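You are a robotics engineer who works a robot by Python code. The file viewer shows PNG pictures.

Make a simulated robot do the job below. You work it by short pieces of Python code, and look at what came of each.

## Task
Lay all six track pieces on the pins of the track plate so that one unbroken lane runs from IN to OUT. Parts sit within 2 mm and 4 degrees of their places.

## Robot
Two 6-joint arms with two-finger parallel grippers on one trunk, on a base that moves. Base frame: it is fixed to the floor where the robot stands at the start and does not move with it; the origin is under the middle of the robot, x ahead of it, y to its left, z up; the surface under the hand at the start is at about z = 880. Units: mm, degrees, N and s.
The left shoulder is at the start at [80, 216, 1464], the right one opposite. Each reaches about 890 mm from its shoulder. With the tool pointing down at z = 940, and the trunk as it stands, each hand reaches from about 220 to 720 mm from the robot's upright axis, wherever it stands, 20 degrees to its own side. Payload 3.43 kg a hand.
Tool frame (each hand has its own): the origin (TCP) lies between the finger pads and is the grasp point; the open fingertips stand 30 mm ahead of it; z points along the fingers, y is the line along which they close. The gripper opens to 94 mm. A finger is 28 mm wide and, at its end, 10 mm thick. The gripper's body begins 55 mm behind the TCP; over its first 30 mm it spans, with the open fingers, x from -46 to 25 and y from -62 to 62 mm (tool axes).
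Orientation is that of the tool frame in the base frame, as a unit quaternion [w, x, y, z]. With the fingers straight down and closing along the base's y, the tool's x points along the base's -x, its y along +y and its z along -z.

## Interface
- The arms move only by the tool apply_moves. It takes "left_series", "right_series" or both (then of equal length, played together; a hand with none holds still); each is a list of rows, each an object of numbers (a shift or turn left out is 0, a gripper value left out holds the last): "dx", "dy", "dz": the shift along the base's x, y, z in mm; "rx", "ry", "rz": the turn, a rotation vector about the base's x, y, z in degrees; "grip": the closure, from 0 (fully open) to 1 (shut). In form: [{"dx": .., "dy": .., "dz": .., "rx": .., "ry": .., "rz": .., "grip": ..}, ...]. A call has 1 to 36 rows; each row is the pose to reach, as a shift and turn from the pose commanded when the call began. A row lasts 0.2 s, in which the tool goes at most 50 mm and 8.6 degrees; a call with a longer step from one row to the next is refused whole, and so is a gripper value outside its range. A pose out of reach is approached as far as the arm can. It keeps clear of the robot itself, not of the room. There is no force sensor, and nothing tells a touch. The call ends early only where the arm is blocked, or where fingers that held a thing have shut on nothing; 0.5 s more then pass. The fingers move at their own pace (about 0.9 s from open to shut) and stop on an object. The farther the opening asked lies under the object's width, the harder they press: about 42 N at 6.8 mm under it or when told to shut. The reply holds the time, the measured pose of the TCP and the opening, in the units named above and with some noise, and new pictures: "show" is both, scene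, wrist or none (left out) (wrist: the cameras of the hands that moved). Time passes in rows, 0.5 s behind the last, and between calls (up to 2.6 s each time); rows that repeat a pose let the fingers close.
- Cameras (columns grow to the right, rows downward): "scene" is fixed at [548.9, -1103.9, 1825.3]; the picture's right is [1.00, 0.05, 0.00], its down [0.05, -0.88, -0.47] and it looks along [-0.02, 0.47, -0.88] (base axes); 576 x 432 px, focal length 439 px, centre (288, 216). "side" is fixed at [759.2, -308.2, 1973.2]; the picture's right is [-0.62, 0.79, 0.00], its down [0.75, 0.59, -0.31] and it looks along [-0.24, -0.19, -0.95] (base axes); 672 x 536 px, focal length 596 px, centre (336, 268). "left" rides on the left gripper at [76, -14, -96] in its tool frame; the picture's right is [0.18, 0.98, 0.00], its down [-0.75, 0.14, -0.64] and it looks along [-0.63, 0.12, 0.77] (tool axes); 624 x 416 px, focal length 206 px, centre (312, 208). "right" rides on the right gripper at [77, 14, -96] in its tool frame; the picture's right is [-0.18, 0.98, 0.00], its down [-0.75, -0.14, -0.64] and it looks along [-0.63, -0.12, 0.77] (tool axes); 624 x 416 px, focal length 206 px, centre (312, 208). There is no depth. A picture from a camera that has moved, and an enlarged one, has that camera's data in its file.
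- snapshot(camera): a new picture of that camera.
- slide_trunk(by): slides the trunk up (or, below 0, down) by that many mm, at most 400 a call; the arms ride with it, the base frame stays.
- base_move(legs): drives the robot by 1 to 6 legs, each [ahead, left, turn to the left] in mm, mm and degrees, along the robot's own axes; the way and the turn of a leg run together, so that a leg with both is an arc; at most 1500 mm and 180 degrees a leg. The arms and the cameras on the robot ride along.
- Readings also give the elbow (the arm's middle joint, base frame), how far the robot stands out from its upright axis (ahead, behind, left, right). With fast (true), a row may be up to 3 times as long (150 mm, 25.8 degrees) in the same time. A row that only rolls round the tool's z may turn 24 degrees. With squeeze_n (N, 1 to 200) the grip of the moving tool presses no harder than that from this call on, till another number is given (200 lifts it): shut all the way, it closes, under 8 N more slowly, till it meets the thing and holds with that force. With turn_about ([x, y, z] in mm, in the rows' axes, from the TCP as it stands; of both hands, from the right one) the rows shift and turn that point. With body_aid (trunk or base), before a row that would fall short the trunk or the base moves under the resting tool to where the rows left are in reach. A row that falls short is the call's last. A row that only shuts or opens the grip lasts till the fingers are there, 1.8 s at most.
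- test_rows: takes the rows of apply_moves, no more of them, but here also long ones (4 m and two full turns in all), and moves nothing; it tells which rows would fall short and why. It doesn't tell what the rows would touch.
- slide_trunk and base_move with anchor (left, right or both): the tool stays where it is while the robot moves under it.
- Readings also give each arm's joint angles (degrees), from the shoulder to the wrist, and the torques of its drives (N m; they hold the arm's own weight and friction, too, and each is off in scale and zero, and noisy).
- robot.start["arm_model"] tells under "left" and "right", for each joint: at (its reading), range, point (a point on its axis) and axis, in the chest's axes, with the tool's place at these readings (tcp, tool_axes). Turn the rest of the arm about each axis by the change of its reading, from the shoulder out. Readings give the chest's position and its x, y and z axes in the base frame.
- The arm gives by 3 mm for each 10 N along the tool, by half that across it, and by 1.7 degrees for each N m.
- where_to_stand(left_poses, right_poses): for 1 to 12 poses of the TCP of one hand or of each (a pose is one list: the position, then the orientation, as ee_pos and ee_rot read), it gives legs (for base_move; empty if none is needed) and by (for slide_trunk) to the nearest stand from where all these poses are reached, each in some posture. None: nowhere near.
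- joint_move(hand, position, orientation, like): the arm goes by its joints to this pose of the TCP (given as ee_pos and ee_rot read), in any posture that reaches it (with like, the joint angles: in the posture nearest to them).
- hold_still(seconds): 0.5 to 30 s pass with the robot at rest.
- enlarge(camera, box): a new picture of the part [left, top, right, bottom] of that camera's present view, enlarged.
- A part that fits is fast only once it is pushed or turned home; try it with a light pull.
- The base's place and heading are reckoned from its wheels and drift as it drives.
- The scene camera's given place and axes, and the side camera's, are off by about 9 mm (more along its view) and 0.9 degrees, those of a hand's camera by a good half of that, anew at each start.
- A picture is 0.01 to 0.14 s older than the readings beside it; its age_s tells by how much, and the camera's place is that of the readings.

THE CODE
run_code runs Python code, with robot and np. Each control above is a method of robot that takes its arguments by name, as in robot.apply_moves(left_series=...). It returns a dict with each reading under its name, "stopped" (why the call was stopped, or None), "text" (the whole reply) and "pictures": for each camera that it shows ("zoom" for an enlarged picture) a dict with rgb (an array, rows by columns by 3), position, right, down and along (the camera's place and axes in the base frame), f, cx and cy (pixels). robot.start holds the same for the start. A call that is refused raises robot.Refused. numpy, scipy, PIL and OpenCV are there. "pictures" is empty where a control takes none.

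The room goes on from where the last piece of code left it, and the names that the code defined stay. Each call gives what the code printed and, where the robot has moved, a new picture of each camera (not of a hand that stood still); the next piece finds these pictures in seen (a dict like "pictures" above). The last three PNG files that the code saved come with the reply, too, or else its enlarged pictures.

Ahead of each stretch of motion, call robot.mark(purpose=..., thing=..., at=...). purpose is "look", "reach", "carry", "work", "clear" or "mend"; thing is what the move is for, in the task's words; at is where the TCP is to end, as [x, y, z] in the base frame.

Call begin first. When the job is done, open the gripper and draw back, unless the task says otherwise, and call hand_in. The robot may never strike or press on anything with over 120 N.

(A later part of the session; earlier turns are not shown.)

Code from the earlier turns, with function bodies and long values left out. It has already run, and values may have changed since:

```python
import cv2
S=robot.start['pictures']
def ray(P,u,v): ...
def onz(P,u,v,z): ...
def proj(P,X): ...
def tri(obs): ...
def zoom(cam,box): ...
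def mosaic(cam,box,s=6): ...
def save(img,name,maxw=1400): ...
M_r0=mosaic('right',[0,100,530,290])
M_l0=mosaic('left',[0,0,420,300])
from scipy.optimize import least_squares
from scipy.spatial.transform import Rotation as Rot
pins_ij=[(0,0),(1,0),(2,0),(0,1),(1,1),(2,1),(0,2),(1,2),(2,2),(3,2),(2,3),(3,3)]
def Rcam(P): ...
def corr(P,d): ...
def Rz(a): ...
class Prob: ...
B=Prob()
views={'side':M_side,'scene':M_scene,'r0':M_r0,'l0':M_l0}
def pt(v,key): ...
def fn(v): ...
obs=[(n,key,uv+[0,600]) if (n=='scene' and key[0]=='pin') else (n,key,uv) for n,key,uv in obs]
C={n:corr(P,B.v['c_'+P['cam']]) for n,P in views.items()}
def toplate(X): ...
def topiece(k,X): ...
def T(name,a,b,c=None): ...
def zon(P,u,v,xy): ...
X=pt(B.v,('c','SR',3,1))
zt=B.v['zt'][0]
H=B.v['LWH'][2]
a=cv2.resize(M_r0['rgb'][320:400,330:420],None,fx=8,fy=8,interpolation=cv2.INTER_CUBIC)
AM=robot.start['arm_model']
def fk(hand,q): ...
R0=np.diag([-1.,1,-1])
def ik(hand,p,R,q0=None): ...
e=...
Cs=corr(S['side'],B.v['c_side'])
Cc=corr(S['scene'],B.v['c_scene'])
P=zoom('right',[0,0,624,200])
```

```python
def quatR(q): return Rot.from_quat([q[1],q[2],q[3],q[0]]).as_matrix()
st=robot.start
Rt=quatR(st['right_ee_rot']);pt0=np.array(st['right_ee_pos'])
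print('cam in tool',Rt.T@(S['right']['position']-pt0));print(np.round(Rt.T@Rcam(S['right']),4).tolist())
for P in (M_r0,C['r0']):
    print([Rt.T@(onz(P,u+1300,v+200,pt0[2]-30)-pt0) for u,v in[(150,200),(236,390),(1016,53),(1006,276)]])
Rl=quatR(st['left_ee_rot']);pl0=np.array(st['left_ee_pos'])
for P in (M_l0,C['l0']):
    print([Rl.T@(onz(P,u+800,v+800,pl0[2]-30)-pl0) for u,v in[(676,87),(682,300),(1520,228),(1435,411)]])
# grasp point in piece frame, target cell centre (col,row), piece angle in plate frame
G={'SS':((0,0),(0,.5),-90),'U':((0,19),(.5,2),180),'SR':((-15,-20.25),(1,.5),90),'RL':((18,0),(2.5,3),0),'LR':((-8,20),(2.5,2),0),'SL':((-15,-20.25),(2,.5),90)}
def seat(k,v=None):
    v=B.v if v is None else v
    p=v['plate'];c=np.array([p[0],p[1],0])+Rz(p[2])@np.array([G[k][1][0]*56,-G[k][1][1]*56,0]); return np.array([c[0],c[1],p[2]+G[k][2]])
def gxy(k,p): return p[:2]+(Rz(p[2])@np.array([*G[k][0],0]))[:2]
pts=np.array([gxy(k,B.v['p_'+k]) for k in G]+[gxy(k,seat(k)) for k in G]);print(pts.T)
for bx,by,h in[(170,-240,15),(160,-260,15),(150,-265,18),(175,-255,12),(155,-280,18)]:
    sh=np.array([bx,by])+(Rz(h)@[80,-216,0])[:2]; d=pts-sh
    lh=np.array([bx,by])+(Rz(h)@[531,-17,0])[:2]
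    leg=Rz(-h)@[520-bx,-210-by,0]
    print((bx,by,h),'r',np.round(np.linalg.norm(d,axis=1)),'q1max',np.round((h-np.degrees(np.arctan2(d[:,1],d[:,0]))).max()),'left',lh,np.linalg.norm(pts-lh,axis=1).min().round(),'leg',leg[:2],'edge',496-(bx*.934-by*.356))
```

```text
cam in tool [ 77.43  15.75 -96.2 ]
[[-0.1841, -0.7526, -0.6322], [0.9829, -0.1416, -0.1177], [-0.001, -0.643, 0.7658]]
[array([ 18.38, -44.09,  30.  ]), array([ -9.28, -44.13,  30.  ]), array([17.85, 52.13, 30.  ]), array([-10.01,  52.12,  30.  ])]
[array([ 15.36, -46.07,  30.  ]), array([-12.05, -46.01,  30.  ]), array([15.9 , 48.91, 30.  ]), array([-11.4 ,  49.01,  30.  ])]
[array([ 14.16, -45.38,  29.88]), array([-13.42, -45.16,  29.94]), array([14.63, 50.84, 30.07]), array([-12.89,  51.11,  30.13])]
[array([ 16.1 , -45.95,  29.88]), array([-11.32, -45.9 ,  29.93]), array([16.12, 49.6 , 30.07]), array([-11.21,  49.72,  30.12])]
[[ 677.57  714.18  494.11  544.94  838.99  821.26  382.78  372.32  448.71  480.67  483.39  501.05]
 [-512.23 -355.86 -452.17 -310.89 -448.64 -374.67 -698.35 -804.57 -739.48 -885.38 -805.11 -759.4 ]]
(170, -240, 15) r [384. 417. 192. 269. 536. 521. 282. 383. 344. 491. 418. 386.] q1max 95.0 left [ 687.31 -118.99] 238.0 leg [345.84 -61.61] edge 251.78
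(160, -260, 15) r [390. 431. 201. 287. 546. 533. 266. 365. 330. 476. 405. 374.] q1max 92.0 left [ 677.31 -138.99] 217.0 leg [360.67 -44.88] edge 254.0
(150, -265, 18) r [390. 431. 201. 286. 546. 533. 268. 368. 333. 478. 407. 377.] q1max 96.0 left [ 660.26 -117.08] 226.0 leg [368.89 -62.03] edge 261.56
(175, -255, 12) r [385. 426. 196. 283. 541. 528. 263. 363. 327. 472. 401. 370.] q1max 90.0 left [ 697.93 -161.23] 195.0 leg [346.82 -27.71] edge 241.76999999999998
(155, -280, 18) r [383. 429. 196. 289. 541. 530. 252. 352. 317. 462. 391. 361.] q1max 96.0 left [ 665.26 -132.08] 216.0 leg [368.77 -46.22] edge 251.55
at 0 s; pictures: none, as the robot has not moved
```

```python
from scipy.ndimage import map_coordinates
HP=18.5;ZP=12.
CELL={'SS':{1:0,-1:0},'SR':{1:-1,-1:0},'SL':{1:1,-1:0},'U':{1:-1,-1:-1},'RL':{1:1,-1:-1},'LR':{1:-1,-1:1}}
def seg(a,b,step=2.5,m=1.5):
    a=np.array(a,float);b=np.array(b,float);L=np.linalg.norm(b-a);n=max(2,int((L-2*m)/step)+1)
    t=(b-a)/L; return np.c_[a+np.outer(np.linspace(m,L-m,n),t),np.tile(t,(n,1))]
def arc(c,r,a0,a1,z,n):
    a=np.radians(np.linspace(a0,a1,n)); return np.c_[c[0]+r*np.cos(a),c[1]+r*np.sin(a),np.full(n,z),-np.sin(a),np.cos(a),np.zeros(n)]
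e_=0.15
def piece_edges(k):
    E=[];z=HP-e_;w=27.5-e_;l=55.5-e_
    for su,s in CELL[k].items():
        if s==0:
            for sv in(1,-1):
                E+=[seg((su*.5,sv*w,z),(su*l,sv*w,z)),seg((su*.5,sv*(13+e_),z),(su*l,sv*(13+e_),z)),seg((su*l,sv*13,z),(su*l,sv*w,z),1.2)]
        else:
            E+=[seg((su*.5,-s*w,z),(su*l,-s*w,z)),seg((su*l,-w,z),(su*l,w,z),1.8),seg((su*41,s*w,z),(su*l,s*w,z)),seg((su*.5,s*w,z),(su*15,s*w,z))]
            for r,n in((15-e_,9),(41+e_,24)):
                A=arc((0,0),r,8,82,z,n);A[:,[0,3]]*=su;A[:,[1,4]]*=-s;A[:,1]+=28*s;E.append(A)
    return np.vstack(E)
def piece_bottom():
    w=27.5-e_;l=55.5-e_;c=[(l,-w,.2),(l,w,.2),(-l,w,.2),(-l,-w,.2)]
    return np.vstack([seg(c[i],c[(i+1)%4]) for i in range(4)])
def in_piece(k,X,m):
    u,v,z=X[...,0],X[...,1],X[...,2]
    box=(abs(u)<55.5+m)&(abs(v)<27.5+m)&(z>-m)&(z<HP+m)
    wall=np.zeros(u.shape,bool)
    for su,s in CELL[k].items():
        d=abs(v) if s==0 else abs(np.hypot(u,v-28*s)-28)
        wall|=(u*su>=0)&(d>13-m)
    return box&(wall|(z<8+m))
PORT=[(0,56),(112,-224)]
def plate_edges():
    E=[];z=ZP+HP-e_;w=27.5-e_
    for cx,cy in PORT:
        for s in(1,-1):
            E+=[seg((cx+s*w,cy-w,z),(cx+s*w,cy+w,z),4),seg((cx+s*13,cy+w,z),(cx+s*w,cy+w,z)),seg((cx+s*13,cy-w,z),(cx+s*w,cy-w,z))]
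    return np.vstack(E)
def in_plate(X,m):
    x,y,z=X[...,0],X[...,1],X[...,2];o=np.zeros(x.shape,bool)
    for cx,cy in PORT: o|=(abs(x-cx)<27.5+m)&(abs(y-cy)<27.5+m)&(z<ZP+HP+m)&((abs(x-cx)>13-m)|(z<ZP+8+m))
    o|=(abs(x-168)<20+m)&(abs(y+28)<48+m)&(z<21+m); o|=(abs(x-28)<48+m)&(abs(y+168)<20+m)&(z<21+m)
    return o
EDG={k:piece_edges(k) for k in CELL};EDG['plate']=plate_edges()
def inside(k,X,m): return in_plate(X,m) if k=='plate' else in_piece(k,X,m)
def Tm(R,t): T=np.eye(4);T[:3,:3]=R;T[:3,3]=t;return T
def ap(T,X): return np.asarray(X)@T[:3,:3].T+T[:3,3]
inv=np.linalg.inv
def T3(p,z): return Tm(Rz(p[2]),[p[0],p[1],z])
def T6(d): return Tm(Rot.from_rotvec(np.radians(d[3:6])).as_matrix(),d[:3])
def Tcam(P): return Tm(Rcam(P),P['position'])
def withT(P,T): Q=dict(P);Q.update(position=T[:3,3],right=T[:3,0],down=T[:3,1],along=T[:3,2]);return Q
def mount(sg):
    a=np.radians(10.66*sg);c,s=np.cos(np.radians(40)),np.sin(np.radians(40));r=np.array([np.cos(a),np.sin(a),0])
    return Tm(np.stack([[-np.sin(a),np.cos(a),0],-c*r+[0,0,-s],-s*r+[0,0,c]],1),78*r+[0,0,-96.2])
MN={'right':mount(1),'left':mount(-1)}
def in_grip(X,w,m=2.5):
    x,y,z=X[...,0],abs(X[...,1]),X[...,2]
    return ((abs(x)<14+m)&(y>w/2-m)&(y<w/2+10+m)&(z<30+m)&(z>-60))|((abs(x)<14+m)&(y>w/2-2-m)&(y<w/2+17+m)&(z<12+m)&(z>-60))|((x>-48)&(x<25+m)&(y<max(50,w/2+20)+m)&(z<-40)&(x<25+m-(z+55)*.6))
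def visible(X,cam,objs,own=None,tool=None,w=94):
    d=cam-X;L=np.linalg.norm(d,axis=1,keepdims=True);d=d/L
    t=np.arange(1.,70,1.);Q=X[:,None]+d[:,None]*t[None,:,None];ok=np.ones(len(X),bool)
    for k,T in objs.items(): ok&=~inside(k,ap(inv(T),Q),-.3 if k==own else .6).any(1)
    if tool is not None:
        t=np.linspace(0,.85,220);Q=X[:,None]+d[:,None]*(L*t[None])[...,None]
        ok&=~in_grip(ap(inv(tool),Q),w).any(1)
    return ok
def samp(img,uv):
    return np.stack([map_coordinates(img[...,c],[uv[...,1]-.5,uv[...,0]-.5],order=1,mode='nearest') for c in range(3)],-1)
def fimg(P):
    if 'fi' not in P: P['fi']=cv2.GaussianBlur(P['rgb'].astype(np.float32),(0,0),.7)
    return P['fi']
def find_edges(Q,T,E,ok,rad,thr=3.):
    X=ap(T,E[:,:3]);uv=proj(Q,X);t=proj(Q,ap(T,E[:,:3]+.1*E[:,3:]))-uv;t/=np.linalg.norm(t,axis=1,keepdims=True);n=np.c_[-t[:,1],t[:,0]]
    H,W=Q['rgb'].shape[:2];ok=ok&((X-Q['position'])@Q['along']>20)&(uv[:,0]>rad+3)&(uv[:,0]<W-rad-3)&(uv[:,1]>rad+3)&(uv[:,1]<H-rad-3)
    s=np.arange(-rad-1,rad+1.01,.25);out=[]
    if not ok.any(): return np.zeros((0,7))
    I=np.flatnonzero(ok)
    pr=np.mean([samp(Q['fi'],uv[I,None]+n[I,None]*s[None,:,None]+t[I,None]*a) for a in(-2,-1,0,1,2)],0)
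    g=np.linalg.norm(pr[:,4:]-pr[:,:-4],axis=2);ss=s[2:-2]
    for j,i in enumerate(I):
        gj=g[j];pk=np.flatnonzero((gj[1:-1]>gj[:-2])&(gj[1:-1]>=gj[2:])&(gj[1:-1]>thr))+1
        if not len(pk): continue
        b=pk[np.argmax(np.sqrt(gj[pk])*np.exp(-.5*(ss[pk]/(rad*.6))**2))]
        den=gj[b-1]-2*gj[b]+gj[b+1];o=ss[b]+.25*.5*(gj[b-1]-gj[b+1])/den
        out.append([*E[i,:3],*(uv[i]+n[i]*o),*n[i]])
    return np.array(out).reshape(-1,7)
def eres(Q,T,m): return ((proj(Q,ap(T,m[:,:3]))-m[:,3:5])*m[:,5:7]).sum(1)
PINX=np.array([(i*56,-j*56,ZP+5.) for i,j in pins_ij])
def find_pins(Q,T,ok,rad):
    out=[];H,W=Q['rgb'].shape[:2]
    for X,o in zip(PINX,ok):
        c=proj(Q,ap(T,X))
        if not o or (ap(T,X)-Q['position'])@Q['along']<20: continue
        E=np.vstack([arc(X,1.5,0,345,X[2],24),arc(X,3.,0,350,X[2]-1.5,36)])
        uv=proj(Q,ap(T,E[:,:3]));t=proj(Q,ap(T,E[:,:3]+.05*E[:,3:]))-uv;t/=np.linalg.norm(t,axis=1,keepdims=True);n=np.c_[-t[:,1],t[:,0]]
        if uv.min()<3 or uv[:,0].max()>W-3 or uv[:,1].max()>H-3: continue
        def score(D): 
            p=uv[None]+D[:,None]; return (np.linalg.norm(samp(Q['fi'],p+.7*n)-samp(Q['fi'],p-.7*n),axis=2)**.7).mean(1)
        d=np.zeros(2)
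        for r_,st_ in((rad,1.),(1,.2),(.2,.05)):
            g=np.arange(-r_,r_+1e-6,st_);D=d+np.stack(np.meshgrid(g,g),-1).reshape(-1,2);sc_=score(D);d=D[sc_.argmax()]
        if sc_.max()>6: out.append([*X,*(c+d),sc_.max()])
    return np.array(out).reshape(-1,6)
def overlay(Q,items,name,box=None,k=1):
    im=Q['rgb'] if box is None else Q['rgb'][box[1]:box[3],box[0]:box[2]]
    o=np.zeros(2) if box is None else np.array(box[:2]);im=cv2.resize(np.ascontiguousarray(im),None,fx=k,fy=k,interpolation=cv2.INTER_CUBIC)
    for X,col in items:
        if len(X):
            for p in (proj(Q,X)-o)*k-.5:
                if np.abs(p).max()<1e4: cv2.circle(im,(int(round(p[0]*16)),int(round(p[1]*16))),18,col,-1,cv2.LINE_AA,4)
    save(im,name,2000)
for P in views.values(): fimg(P)
for k in('LWH','pitch','hpin'): B.v.pop(k,None)
B.add('tip',[13.7,47.3],[.3,.7])
TIP={'r0':np.array([(150,200),(236,390),(1016,53),(1006,276)])+[1300,200],'l0':np.array([(676,87),(682,300),(1520,228),(1435,411)])+[800,800]}
for n in TIP: B.add('n_'+n,np.zeros(6),[.6,.6,.6,.1,.1,.1])
def camv(v,n):
    P=views[n];T=Tcam(P)
    if 'n_'+n in v: T=T@T6(v['n_'+n])
    return withT(P,T@T6(v['c_'+P['cam']]))
def objs0(v): 
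    o={k:T3(v['p_'+k],v['zt'][0]) for k in CELL};o['plate']=T3(v['plate'],v['zt'][0]);return o
MEAS={}
def measure(n,rad,skip=(),w=94):
    Q=camv(B.v,n);O={k:T for k,T in objs0(B.v).items() if k not in skip};cam=Q['cam']
    tool=Tcam(Q)@inv(MN[cam]@T6(B.v['c_'+cam])) if cam in MN else None
    m={k:find_edges(Q,T,EDG[k],visible(ap(T,EDG[k][:,:3]),Q['position'],O,k,tool,w),rad) for k,T in O.items()}
    MEAS[n]=(m,find_pins(Q,O['plate'],visible(ap(O['plate'],PINX),Q['position'],O,None,tool,w),rad))
def vres(v,n):
    Q=camv(v,n);O=objs0(v);m,p=MEAS[n]
    return np.concatenate([eres(Q,O[k],m[k])/1.5 for k in m]),(proj(Q,ap(O['plate'],p[:,:3]))-p[:,3:5]).ravel()/.4
def tipres(v,n):
    P=views[n];a,b=v['tip'];Q=withT(P,MN[P['cam']]@T6(v['c_'+P['cam']]))
    return (proj(Q,np.array([(a,-b,30),(-a,-b,30),(a,b,30),(-a,b,30)]))-TIP[n]).ravel()/3
def fn2(v): return np.concatenate([np.concatenate(vres(v,n)) for n in MEAS]+[tipres(v,n) for n in TIP])
for rad in(5,3):
    for n in views: measure(n,rad)
    B.solve(fn2)
for k in B.v: print(k,B.v[k],B.sd[k])
for n in views:
    a,b=vres(B.v,n);print(n,len(a),np.median(abs(a))*1.5,len(b),np.round(b*.4,1))
for n in TIP: print(tipres(B.v,n)*3)
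O=objs0(B.v)
overlay(camv(B.v,'r0'),[(ap(O[k],MEAS['r0'][0][k][:,:3]),(255,0,0)) for k in O]+[(ap(O['SR'],piece_bottom()[:,:3]),(255,255,0))],'a.png',[1600,540,2200,900],2)
overlay(camv(B.v,'r0'),[(ap(O[k],MEAS['r0'][0][k][:,:3]),(255,0,0)) for k in O]+[(ap(O['plate'],arc(X,r,0,330,z,12)[:,:3]),(0,255,0)) for X in PINX for r,z in((1.5,17),(3,15.5),(3,12))],'b.png',[320,270,1220,700],2)
```

```text
c_side [-4.75  2.81  2.66 -0.12  0.26 -0.01] [1.32 1.33 1.12 0.04 0.06 0.09]
c_scene [ -0.15  -2.3  -14.99  -0.57  -1.06   1.02] [1.77 0.97 1.2  0.03 0.05 0.09]
c_right [-0.09  2.95  4.9   0.12 -0.53 -0.47] [0.35 0.39 1.45 0.1  0.12 0.11]
c_left [-1.35 -0.21  1.9  -0.1  -0.4   0.26] [0.34 0.38 1.47 0.1  0.11 0.11]
zt [879.44] [1.31]
plate [ 392.95 -673.47  -20.96] [1.13 0.56 0.1 ]
p_SR [ 515.29 -468.73  -91.36] [0.95 0.55 0.11]
p_SS [ 679.26 -513.82  -91.81] [0.99 0.66 0.11]
p_RL [ 537.46 -296.46  -57.77] [0.87 0.56 0.11]
p_U [ 700.15 -347.72 -120.2 ] [0.89 0.68 0.12]
p_LR [ 835.18 -471.45  -38.57] [0.96 0.83 0.11]
p_SL [ 845.76 -363.86  -23.47] [0.9  0.85 0.11]
tip [13.61 47.35] [0.17 0.47]
n_r0 [-0.45  0.24 -0.09 -0.   -0.07 -0.04] [0.54 0.53 0.53 0.09 0.1  0.09]
n_l0 [ 0.5  -0.14  0.18 -0.    0.01  0.03] [0.56 0.52 0.54 0.09 0.1  0.09]
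side 1244 0.42037280044800507 24 [ 0.1  0.1  0.2 -0.4  0.4 -0.8  0.1  0.3  0.2 -0.2  0.2 -0.7  0.   0.7  0.2  0.3  0.1 -0.4  0.4 -0.6  0.2 -0.   0.3 -0.4]
scene 1252 0.3330674630014462 24 [-0.  -0.  -0.5 -0.1  0.  -0.4  0.2 -0.1  0.  -0.1 -0.1 -0.4 -0.1 -0.3  0.4 -0.6 -0.4 -0.4 -0.1 -0.6  0.5 -1.3  0.1  0.3]
r0 158 0.630496783303367 22 [ 0.5 -0.8 -0.  -1.  -0.1 -0.5  0.6 -0.4  0.2 -0.5  0.  -0.2  0.2 -0.1  0.1  0.  -0.2  0.2 -0.2  0.1 -0.3  0.5]
l0 304 0.6709278515475869 0 []
[ 0.78 -0.17  0.55 -0.35 -0.29 -0.03  0.26  0.08]
[-0.62  0.05 -0.71  0.29  0.61 -0.29 -0.77  0.38]
at 0 s; pictures: a.png, b.png
```

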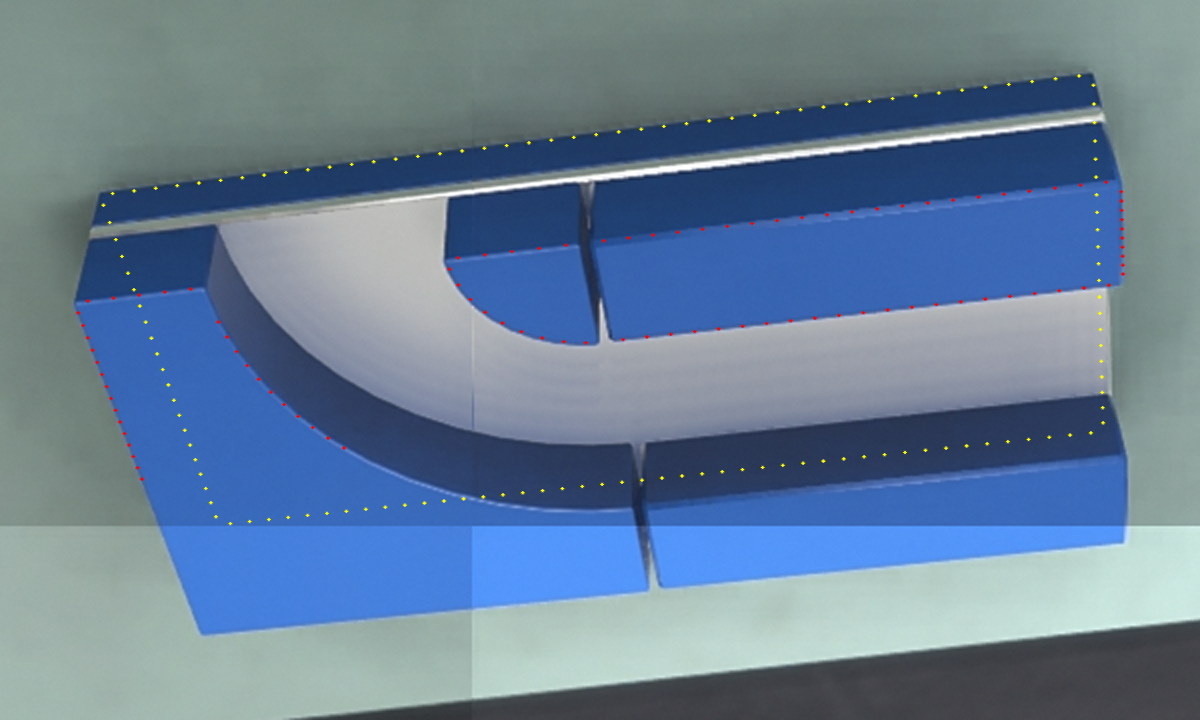

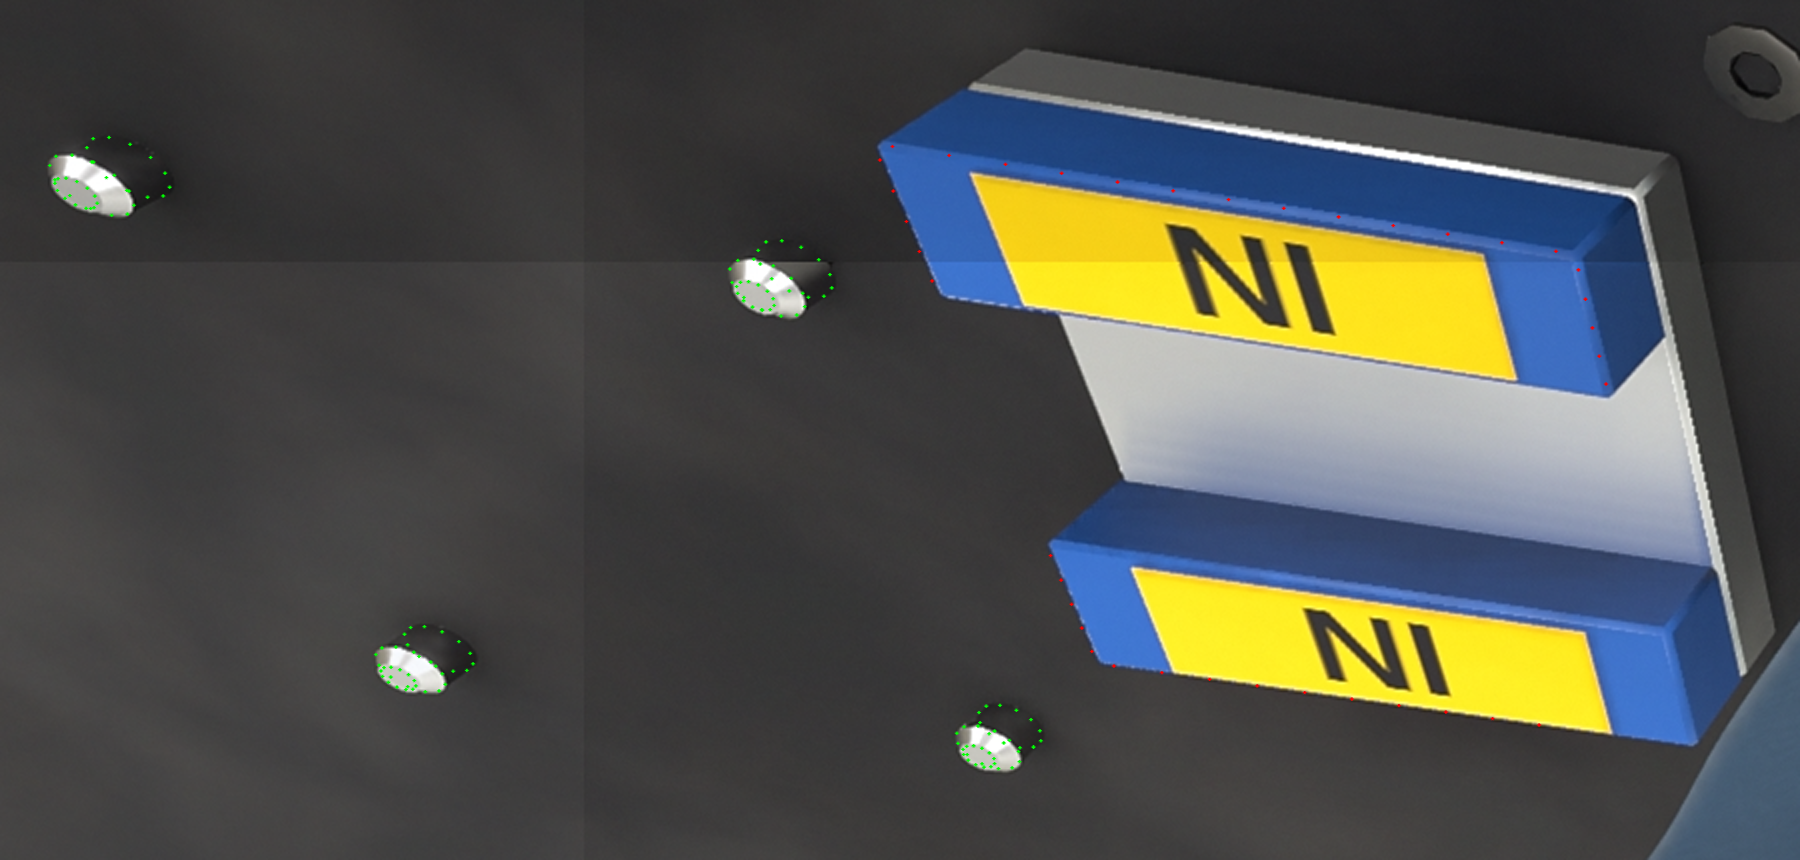

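```python
h=16.;al=(Rz(-h/2)@[158,-262,0])[:2]/np.sinc(np.radians(h/2)/np.pi)
hand=np.array([158,-262,0])+Rz(h)@[394,-453,1000]
robot.mark(purpose='reach',thing='straight track piece',at=[float(x) for x in hand])
last=robot.base_move(legs=[[float(al[0]),float(al[1]),h]])
print(last['text'])
```

```text
time_s: 2.7
left_ee_pos: [675.5, -136.3, 998.8]
left_ee_rot: [-0.001, -0.14, 0.99, 0.0]
left_gripper_width: 93.9
left_joint angles: [-27.1, 25.9, 0.0, 79.9, 0.0, -105.8, 27.2]
left_joint torques: [-0.15, 12.9, -0.25, 5.1, -0.11, -0.12, -0.06]
left_elbow: [368.1, -77.1, 1151.1]
right_ee_pos: [664.4, -594.0, 997.5]
right_ee_rot: [-0.001, -0.139, 0.99, 0.001]
right_gripper_width: 94.2
right_joint angles: [37.1, 8.0, 0.0, 105.7, 0.0, -113.7, -37.0]
right_joint torques: [-0.37, 10.3, 0.69, 7.43, -0.13, 0.03, 0.03]
right_elbow: [379.2, -482.3, 1109.0]
trunk travel left (down, up): [-796.0, 44.0]
robot x, y, heading: [164.6, -267.1, 16.2]
stands out: [583.0, 396.0, 375.0, 515.0]
chest position: [162.2, -269.1, 1465.6]
chest axes: [[0.9609, 0.2768, -0.0006], [-0.2768, 0.9609, 0.0008], [0.0008, -0.0006, 1.0]]
at 3 s; pictures: scene, right, left, side
```

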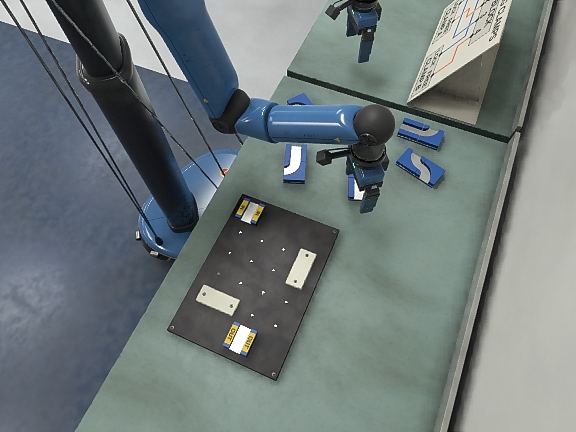

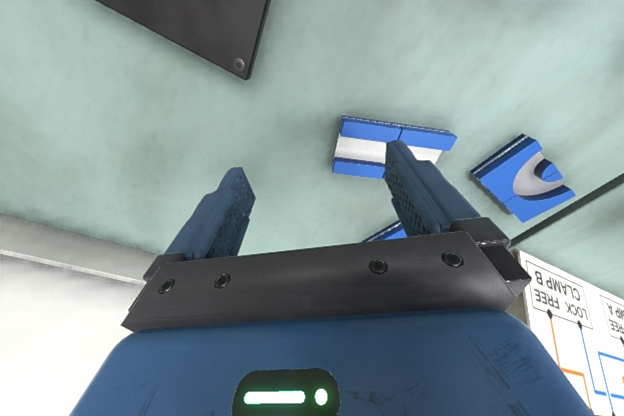

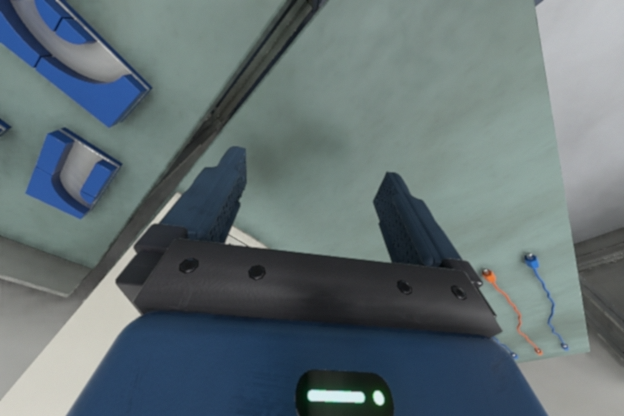

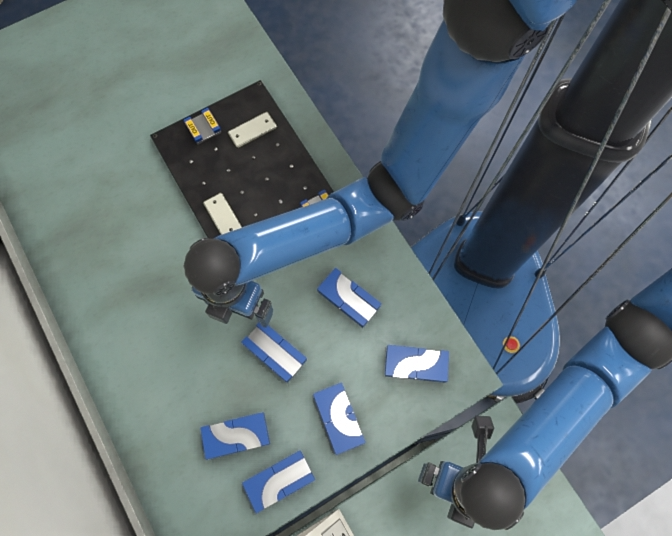

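```python
def wmos(cam='right',box=(0,0,624,300),s=4):
    base=robot.snapshot(camera=cam)['pictures'][cam]; H,W=base['rgb'].shape[:2]
    tw,th=int(W/s),int(H/s);l,t,r,b=box
    out=np.zeros((int((b-t)*s),int((r-l)*s),3),np.float32)
    f=base['f']*s; cx=(base['cx']-l)*s; cy=(base['cy']-t)*s
    for y in np.arange(t,b,th):
        for x in np.arange(l,r,tw):
            x0=int(min(x,W-tw)); y0=int(min(y,H-th))
            P=zoom(cam,[x0,y0,x0+tw,y0+th]);k=f/P['f']
            sm=cv2.resize(P['rgb'],(tw,th),interpolation=cv2.INTER_AREA).astype(float);bb=base['rgb'][y0:y0+th,x0:x0+tw].astype(float)
            ok=(sm.max(2)<245)&(bb.max(2)<245)&(sm.min(2)>8)
            g=np.median(bb[ok]/sm[ok],0) if ok.sum()>50 else np.ones(3)
            M=np.array([[k,0,cx-k*P['cx']+0.5*k-0.5],[0,k,cy-k*P['cy']+0.5*k-0.5]])
            w=cv2.warpAffine((P['rgb']*g).astype(np.float32),M,(out.shape[1],out.shape[0]),flags=cv2.INTER_LINEAR,borderMode=cv2.BORDER_REPLICATE)
            m=cv2.warpAffine(np.ones(P['rgb'].shape[:2],np.uint8),M,(out.shape[1],out.shape[0]),flags=cv2.INTER_NEAREST)
            out[m>0]=w[m>0]
    Q={k:base[k] for k in('position','right','down','along')}
    Q.update(f=f,cx=cx,cy=cy,rgb=np.clip(out,0,255).astype(np.uint8),fi=cv2.GaussianBlur(out,(0,0),.7),cam=cam);return Q
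HE={c:MN[c]@T6(B.v['c_'+c]) for c in MN}
WORLD=objs0(B.v);ZT=B.v['zt'][0]
def eeT(r,h='right'): return Tm(quatR(r[h+'_ee_rot']),r[h+'_ee_pos'])
def d6(T): return np.r_[T[:3,3],np.degrees(Rot.from_matrix(T[:3,:3]).as_rotvec())]
def pose6(T): return np.r_[T[:3,3],np.degrees(Rot.from_matrix(T[:3,:3]@R0.T).as_euler('zyx'))[::-1]]
def coarse(P,tool,objs,use,w,rng=10,step=1.,zs=(0,)):
    he=HE[P['cam']];Q=withT(P,tool@he);Es=[]
    for k in use:
        E=EDG[k] if k!='plate' else np.vstack([EDG[k]]+[arc(X,3.,0,330,X[2]-1.5,12) for X in PINX])
        T=objs[k];ok=visible(ap(T,E[:,:3]),Q['position'],objs,k,tool,w)&((ap(T,E[:,:3])-Q['position'])@Q['along']>30)
        Es.append(np.c_[ap(T,E[ok,:3]),E[ok,3:]@T[:3,:3].T])
    E=np.vstack(Es);uv=proj(Q,E[:,:3]);H,W=Q['rgb'].shape[:2];E=E[(uv[:,0]>0)&(uv[:,0]<W)&(uv[:,1]>0)&(uv[:,1]<H)]
    uv=proj(Q,E[:,:3]);t=proj(Q,E[:,:3]+.1*E[:,3:])-uv;t/=np.linalg.norm(t,axis=1,keepdims=True);n=np.c_[-t[:,1],t[:,0]]
    g=np.arange(-rng,rng+.01,step);D=np.stack(np.meshgrid(g,g,zs),-1).reshape(-1,3)
    p=proj(Q,E[None,:,:3]-D[:,None]);sc_=np.minimum(np.linalg.norm(samp(Q['fi'],p+3*n)-samp(Q['fi'],p-3*n),axis=2),50).mean(1)
    return D[sc_.argmax()]
def locate(P,tool,objs,use,w,rads=(12,7,4,3),prior=(3,3,3,.5,.5,.5),quiet=False):
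    """pose of the tool in the frame of the objects in use"""
    he=HE[P['cam']];d=np.zeros(6)
    for rad in rads:
        Tt=tool@T6(d);Q=withT(P,Tt@he)
        m={k:find_edges(Q,objs[k],EDG[k],visible(ap(objs[k],EDG[k][:,:3]),Q['position'],objs,k,Tt,w),rad) for k in use}
        p=find_pins(Q,objs['plate'],visible(ap(objs['plate'],PINX),Q['position'],objs,None,Tt,w),rad) if 'plate' in use else np.zeros((0,6))
        def f(d):
            Q=withT(P,tool@T6(d)@he)
            return np.concatenate([eres(Q,objs[k],m[k])/(1.5 if k!='plate' else 3) for k in m]+[(proj(Q,ap(WORLD['plate'],p[:,:3]))-p[:,3:5]).ravel()/.4,d/np.array(prior)])
        r=least_squares(f,d,loss='soft_l1' if rad>5 else 'cauchy',f_scale=1.);d=r.x
    Tt=tool@T6(d);Q=withT(P,Tt@he)
    if not quiet: print(' fit',{k:(len(m[k]),round(float(np.median(abs(eres(Q,objs[k],m[k])))),2)) for k in m if len(m[k])},'pins',np.round(np.linalg.norm(proj(Q,ap(WORLD['plate'],p[:,:3]))-p[:,3:5],axis=1),1),'sd',np.sqrt(np.diag(inv(r.jac.T@r.jac))))
    return Tt,Q,m,p
def show(Q,objs,m,p,name,box=None,k=.7,extra=[]):
    overlay(Q,[(ap(objs[j],m[j][:,:3]),(255,0,0)) for j in m]+[(ap(WORLD['plate'],arc(X,3,0,315,15.5,8)[:,:3]),(0,255,0)) for X in p[:,:3]]+extra,name,box,k)
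W1={c:wmos(c) for c in('right','left')}
for c,P in W1.items():
    t0=Tcam(P)@inv(MN[c]);print(c,'ee',pose6(eeT(last,c)),'cam',pose6(t0))
    D=coarse(P,t0,WORLD,list(CELL),94,14);print(D)
    t1=t0.copy();t1[:3,3]+=D
    Tt,Q,m,p=locate(P,t1,WORLD,list(CELL),94);print(pose6(Tt),pose6(Tt)-pose6(t0))
    show(Q,WORLD,m,p,c+'.png')
```

```text
right ee [ 664.4  -594.    997.5     0.1     0.13   15.98] cam [ 663.42 -594.21  998.99    0.03    0.09   15.98]
[2. 1. 0.]
 fit {'SS': (130, 0.62), 'U': (148, 0.31)} pins [] sd [0.28 0.18 0.34 0.09 0.13 0.03]
[ 665.24 -593.9   999.79   -0.11   -0.02   16.27] [ 1.82  0.31  0.8  -0.14 -0.11  0.29]
left ee [ 675.5  -136.3   998.8    -0.02    0.11   16.1 ] cam [ 675.25 -136.12  998.57   -0.02    0.18   16.09]
[ 1. -1.  0.]
 fit {'SL': (197, 0.66), 'U': (119, 0.65)} pins [] sd [0.17 0.25 0.8  0.13 0.07 0.03]
[ 673.79 -136.03 1001.28    0.17    0.21   16.31] [-1.46  0.1   2.71  0.19  0.03  0.21]
at 3 s; pictures: right.png, left.png
```

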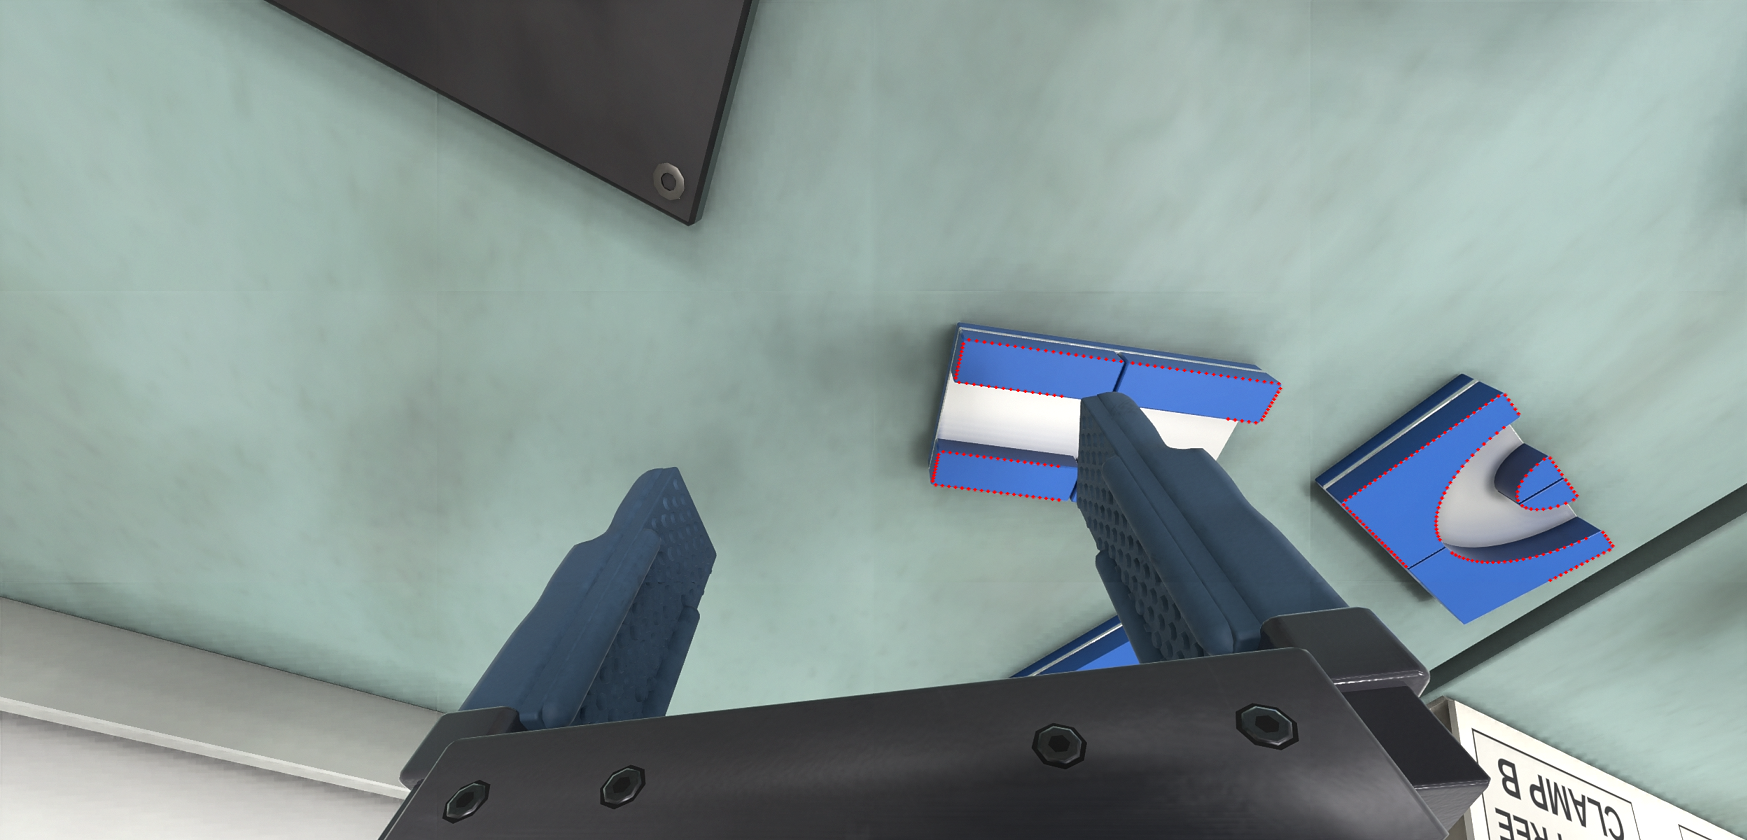

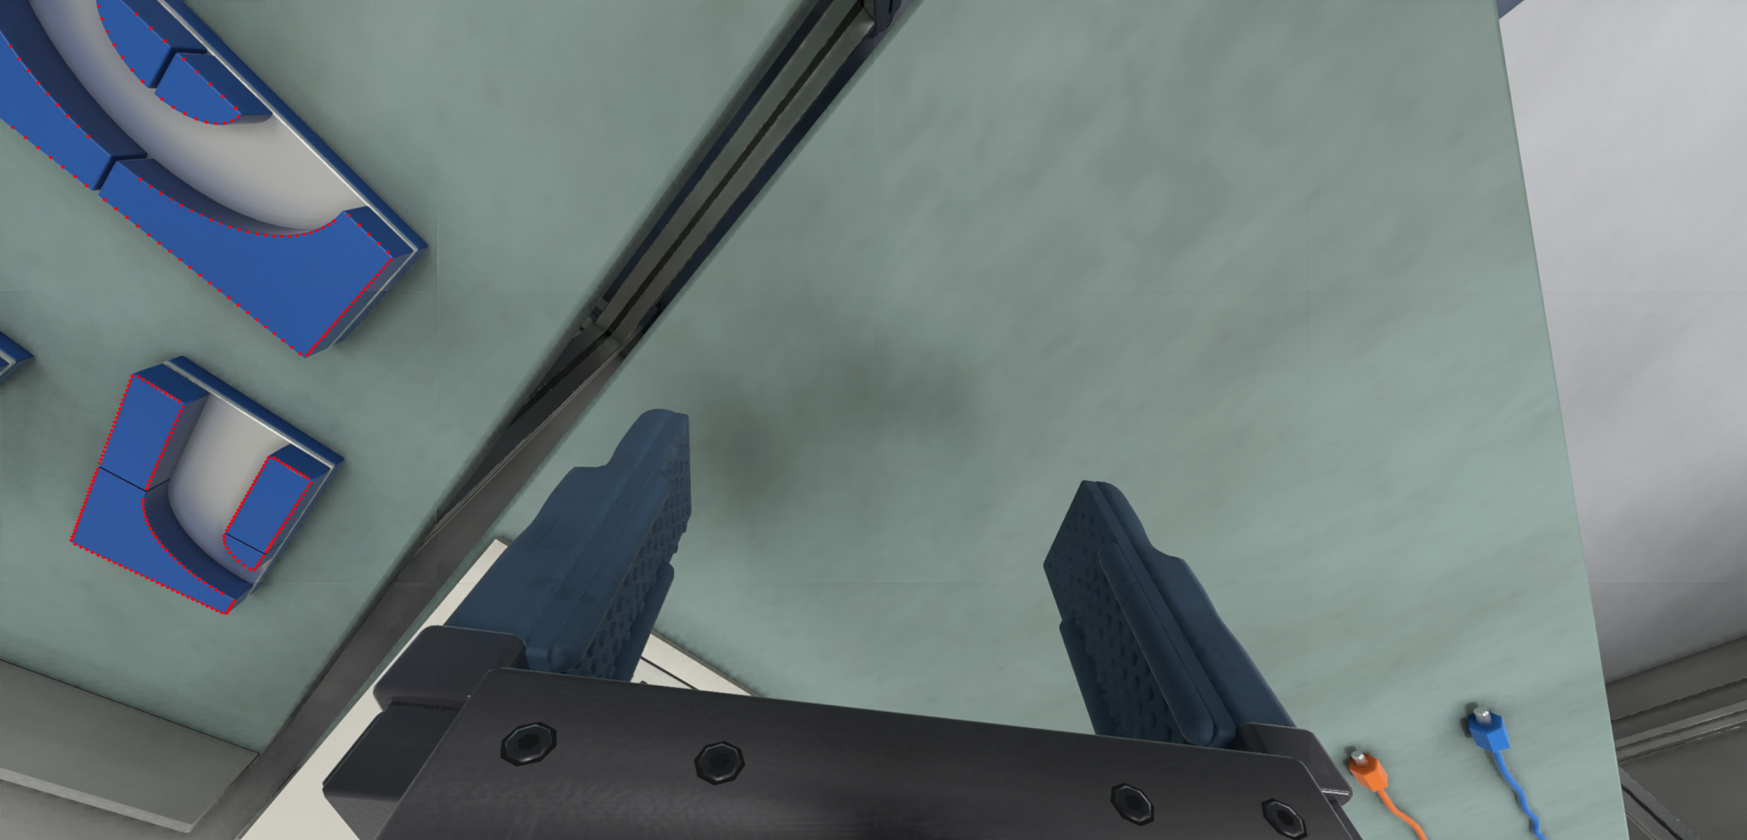

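```python
P=W1['right'];t0=Tcam(P)@inv(MN['right']);t1=t0.copy();t1[:3,3]+=[2,1,0]
CUR=locate(P,t1,WORLD,list(CELL),94,quiet=True)[0];GRIP=0.
LOG=[('w1',P,last,CUR.copy(),dict(WORLD),None)]
def Tool(p,yaw): return Tm(Rz(yaw)@R0,p)
def ss(x): x=np.clip(x,0,1);return x*x*(3-2*x)
def gof(w): return float(np.clip(1-w/94,0,1))
def mkrows(Ts,gs):
    rows=[]
    for T,g in zip(Ts,gs):
        d=T[:3,3]-CUR[:3,3];r=np.degrees(Rot.from_matrix(T[:3,:3]@CUR[:3,:3].T).as_rotvec())
        row=dict(zip(('dx','dy','dz','rx','ry','rz'),map(float,np.r_[d,r])))
        if g is not None: row['grip']=float(g)
        rows.append(row)
    return rows
def path(A,Bt,up=0,ztop=None,vmax=38,wmax=8.2):
    """smooth path: straight up by 'up', over at ztop, down onto Bt"""
    s=np.linspace(0,1,1500);a,b=A[:3,3],Bt[:3,3]
    h=ss((s-(.12 if up else 0))/((.92 if ztop else 1)-(.12 if up else 0)))
    X=a+np.outer(h,b-a)
    if ztop: X[:,2]=a[2]+(ztop-a[2])*ss(s/.24)+(b[2]-ztop)*ss((s-.62)/.38)
    rv=Rot.from_matrix(Bt[:3,:3]@A[:3,:3].T).as_rotvec()
    c=np.r_[0,np.cumsum(np.maximum(np.linalg.norm(np.diff(X,axis=0),axis=1)/vmax,np.diff(h)*np.degrees(np.linalg.norm(rv))/wmax))]
    n=2
    while True:
        i=np.arange(n);w=np.minimum(1,np.minimum((i+.7)/2.5,(n-i-.5)/3))
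        if w.sum()>=c[-1]: break
        n+=1
    si=np.interp(np.cumsum(w)/w.sum()*c[-1],c+1e-9*s,s);si[-1]=1
    hs=np.interp(si,s,h)
    return [Tm(Rot.from_rotvec(rv*hh).as_matrix()@A[:3,:3],[np.interp(x,s,X[:,j]) for j in range(3)]) for x,hh in zip(si,hs)],hs
def run(Ts,gs=None,test=True,**kw):
    global CUR,last,GRIP
    gs=[None]*len(Ts) if gs is None else gs
    rows=mkrows(Ts,gs)
    last=robot.apply_moves(right_series=rows,**kw)
    CUR=Ts[-1].copy()
    for g in gs:
        if g is not None: GRIP=g
    print(len(rows),'rows; stopped',last['stopped'],'t',last['time_s'],'aim',pose6(CUR),'ee',pose6(eeT(last)),'w',last['right_gripper_width'],'\n q',last['right_joint angles'],'tq',last['right_joint torques'],'trunk',last['trunk travel left (down, up)'])
def mark(p,thing,T): robot.mark(purpose=p,thing=thing,at=[float(x) for x in T[:3,3]])
def up(T,dz): T=T.copy();T[2,3]+=dz;return T
def look(name,use,pic=True,rng=5):
    global CUR
    P=wmos();w=last['right_gripper_width']
    t1=CUR.copy();t1[:3,3]+=coarse(P,t1,WORLD,use,w,rng,.5,(-2,-1,0,1,2))
    Tt,Q,m,p=locate(P,t1,WORLD,use,w)
    print(' seen',pose6(Tt),'minus aim',pose6(Tt)-pose6(CUR),'minus cam reading',pose6(Tt)-pose6(Tcam(P)@inv(MN['right'])))
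    CUR=Tt;LOG.append((name,P,last,Tt.copy(),dict(WORLD),None))
    if pic: show(Q,WORLD,m,p,'a.png',[300,0,2200,1100],.8)
def graspT(k,depth,flip=0):
    return WORLD[k]@Tm(Rz(flip)@R0,[*G[k][0],HP-depth+30])
Tg=graspT('SS',12);print(pose6(Tg))
Ts,hs=path(CUR,up(Tg,22))
gs=[gof(70)*x for x in hs]
print(robot.test_rows(right_series=mkrows(Ts,gs))['text'])
mark('reach','straight track piece',Tg)
run(Ts,gs)
look('SS_hover',['SS','SR','LR','plate'])
print('tool in piece',pose6(inv(WORLD['SS'])@CUR))
```

```text
[ 679.26 -513.82  915.94   -0.      0.    -91.81]
every row is in reach
16 rows; stopped None t 6.2 aim [ 679.26 -513.82  937.94    0.      0.    -91.81] ee [ 678.9  -512.4   937.9    -0.16    0.    -92.11] w 70.9 
 q [24.9, 4.9, 0.0, 98.3, -0.3, -103.2, 83.3] tq [0.11, 10.05, 0.42, 7.23, -0.12, 0.17, 0.07] trunk [-796.0, 44.0]
 fit {'SS': (208, 0.73), 'SR': (171, 0.51), 'LR': (72, 0.88), 'plate': (14, 1.16)} pins [] sd [0.05 0.04 0.03 0.01 0.05 0.01]
 seen [ 679.15 -511.35  938.39   -0.35    0.19  -91.7 ] minus aim [-0.11  2.47  0.45 -0.35  0.19  0.11] minus cam reading [ 0.86  1.53  0.45 -0.16  0.22  0.43]
tool in piece [-2.46 -0.19 58.95 -0.18 -0.35  0.11]
at 6 s; pictures: scene, right, side, a.png
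```

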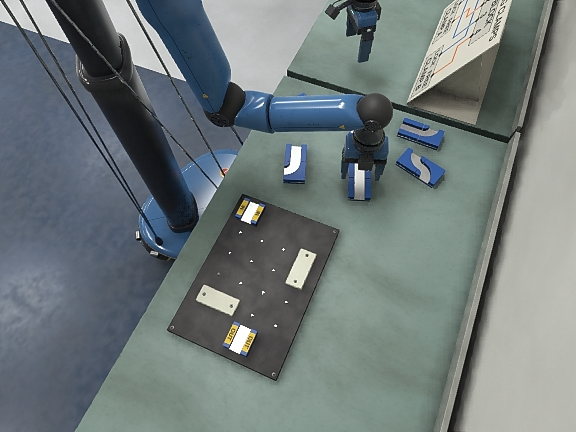

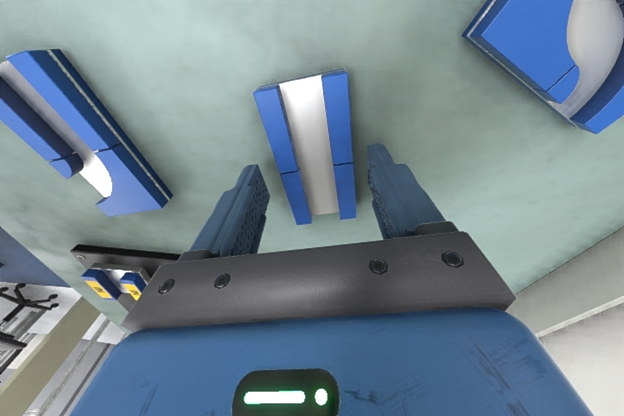

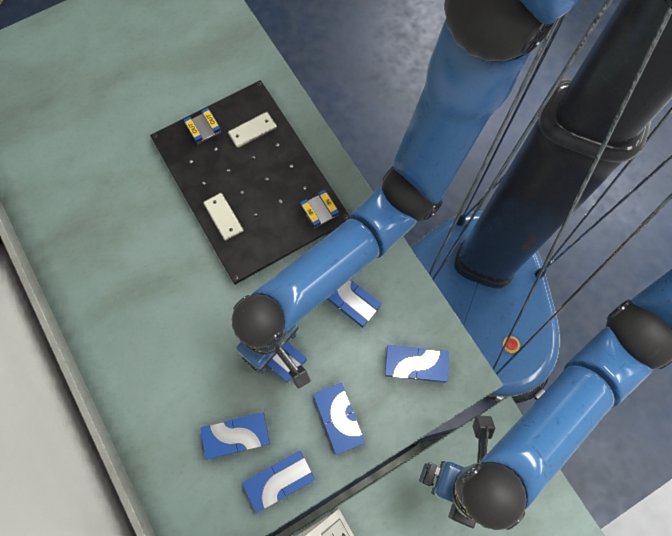

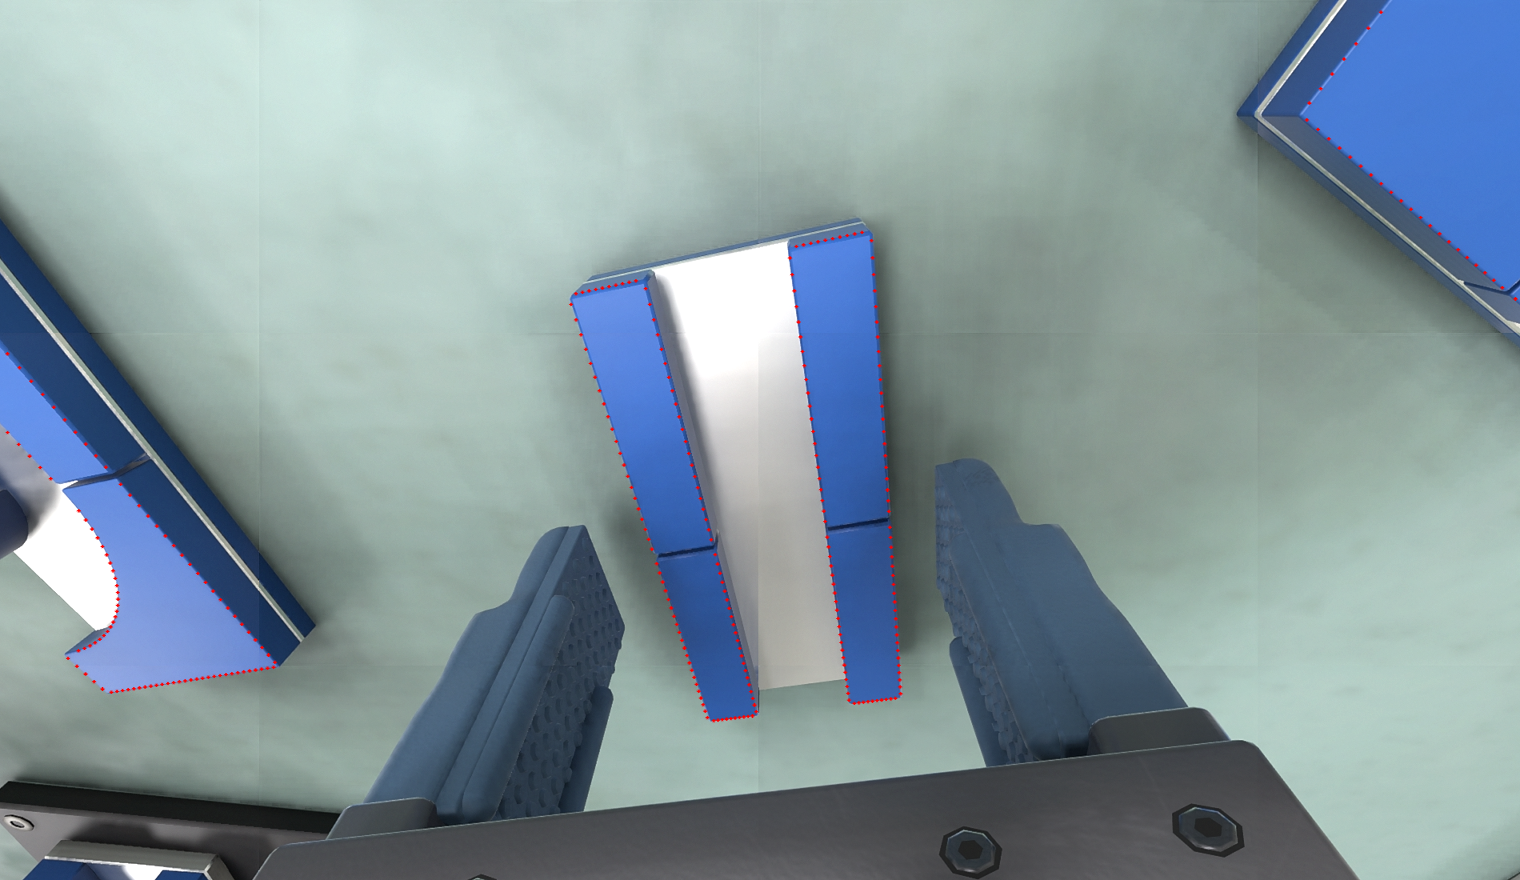

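```python
def fixed(cam,X,s=6):
    base=corr(S[cam],B.v['c_'+cam]);H,W=base['rgb'].shape[:2];u,v=proj(base,X);tw,th=int(W/s),int(H/s)
    x0=int(np.clip(u-tw/2,0,W-tw));y0=int(np.clip(v-th/2,0,H-th))
    P=dict(zoom(cam,[x0,y0,x0+tw,y0+th]));P['cam']=cam;fimg(P);return corr(P,B.v['c_'+cam])
def tipsX(w): 
    return np.vstack([seg((x,s*w/2,0),(x,s*w/2,30),3,0)[:,:3] for x in(-14,14) for s in(1,-1)]+[seg((x,s*w/2,30),(x,s*(w/2+10),30),2,0)[:,:3] for x in(-14,14) for s in(1,-1)])
Q=fixed('scene',CUR[:3,3]-[0,0,20])
overlay(Q,[(ap(CUR,tipsX(70.9)),(255,0,0)),(ap(WORLD['SS'],EDG['SS'][:,:3]),(255,255,0))],'a.png',[120,80,460,340],4)
Q=fixed('side',CUR[:3,3]-[0,0,20])
overlay(Q,[(ap(CUR,tipsX(70.9)),(255,0,0)),(ap(WORLD['SS'],EDG['SS'][:,:3]),(255,255,0))],'b.png',None,2)
Q=withT(LOG[-1][1],CUR@HE['right'])
overlay(Q,[(ap(CUR,tipsX(70.9)),(255,0,0))],'c.png',[850,500,1700,1000],2)
```

```text
at 6 s; pictures: a.png, b.png, c.png
```

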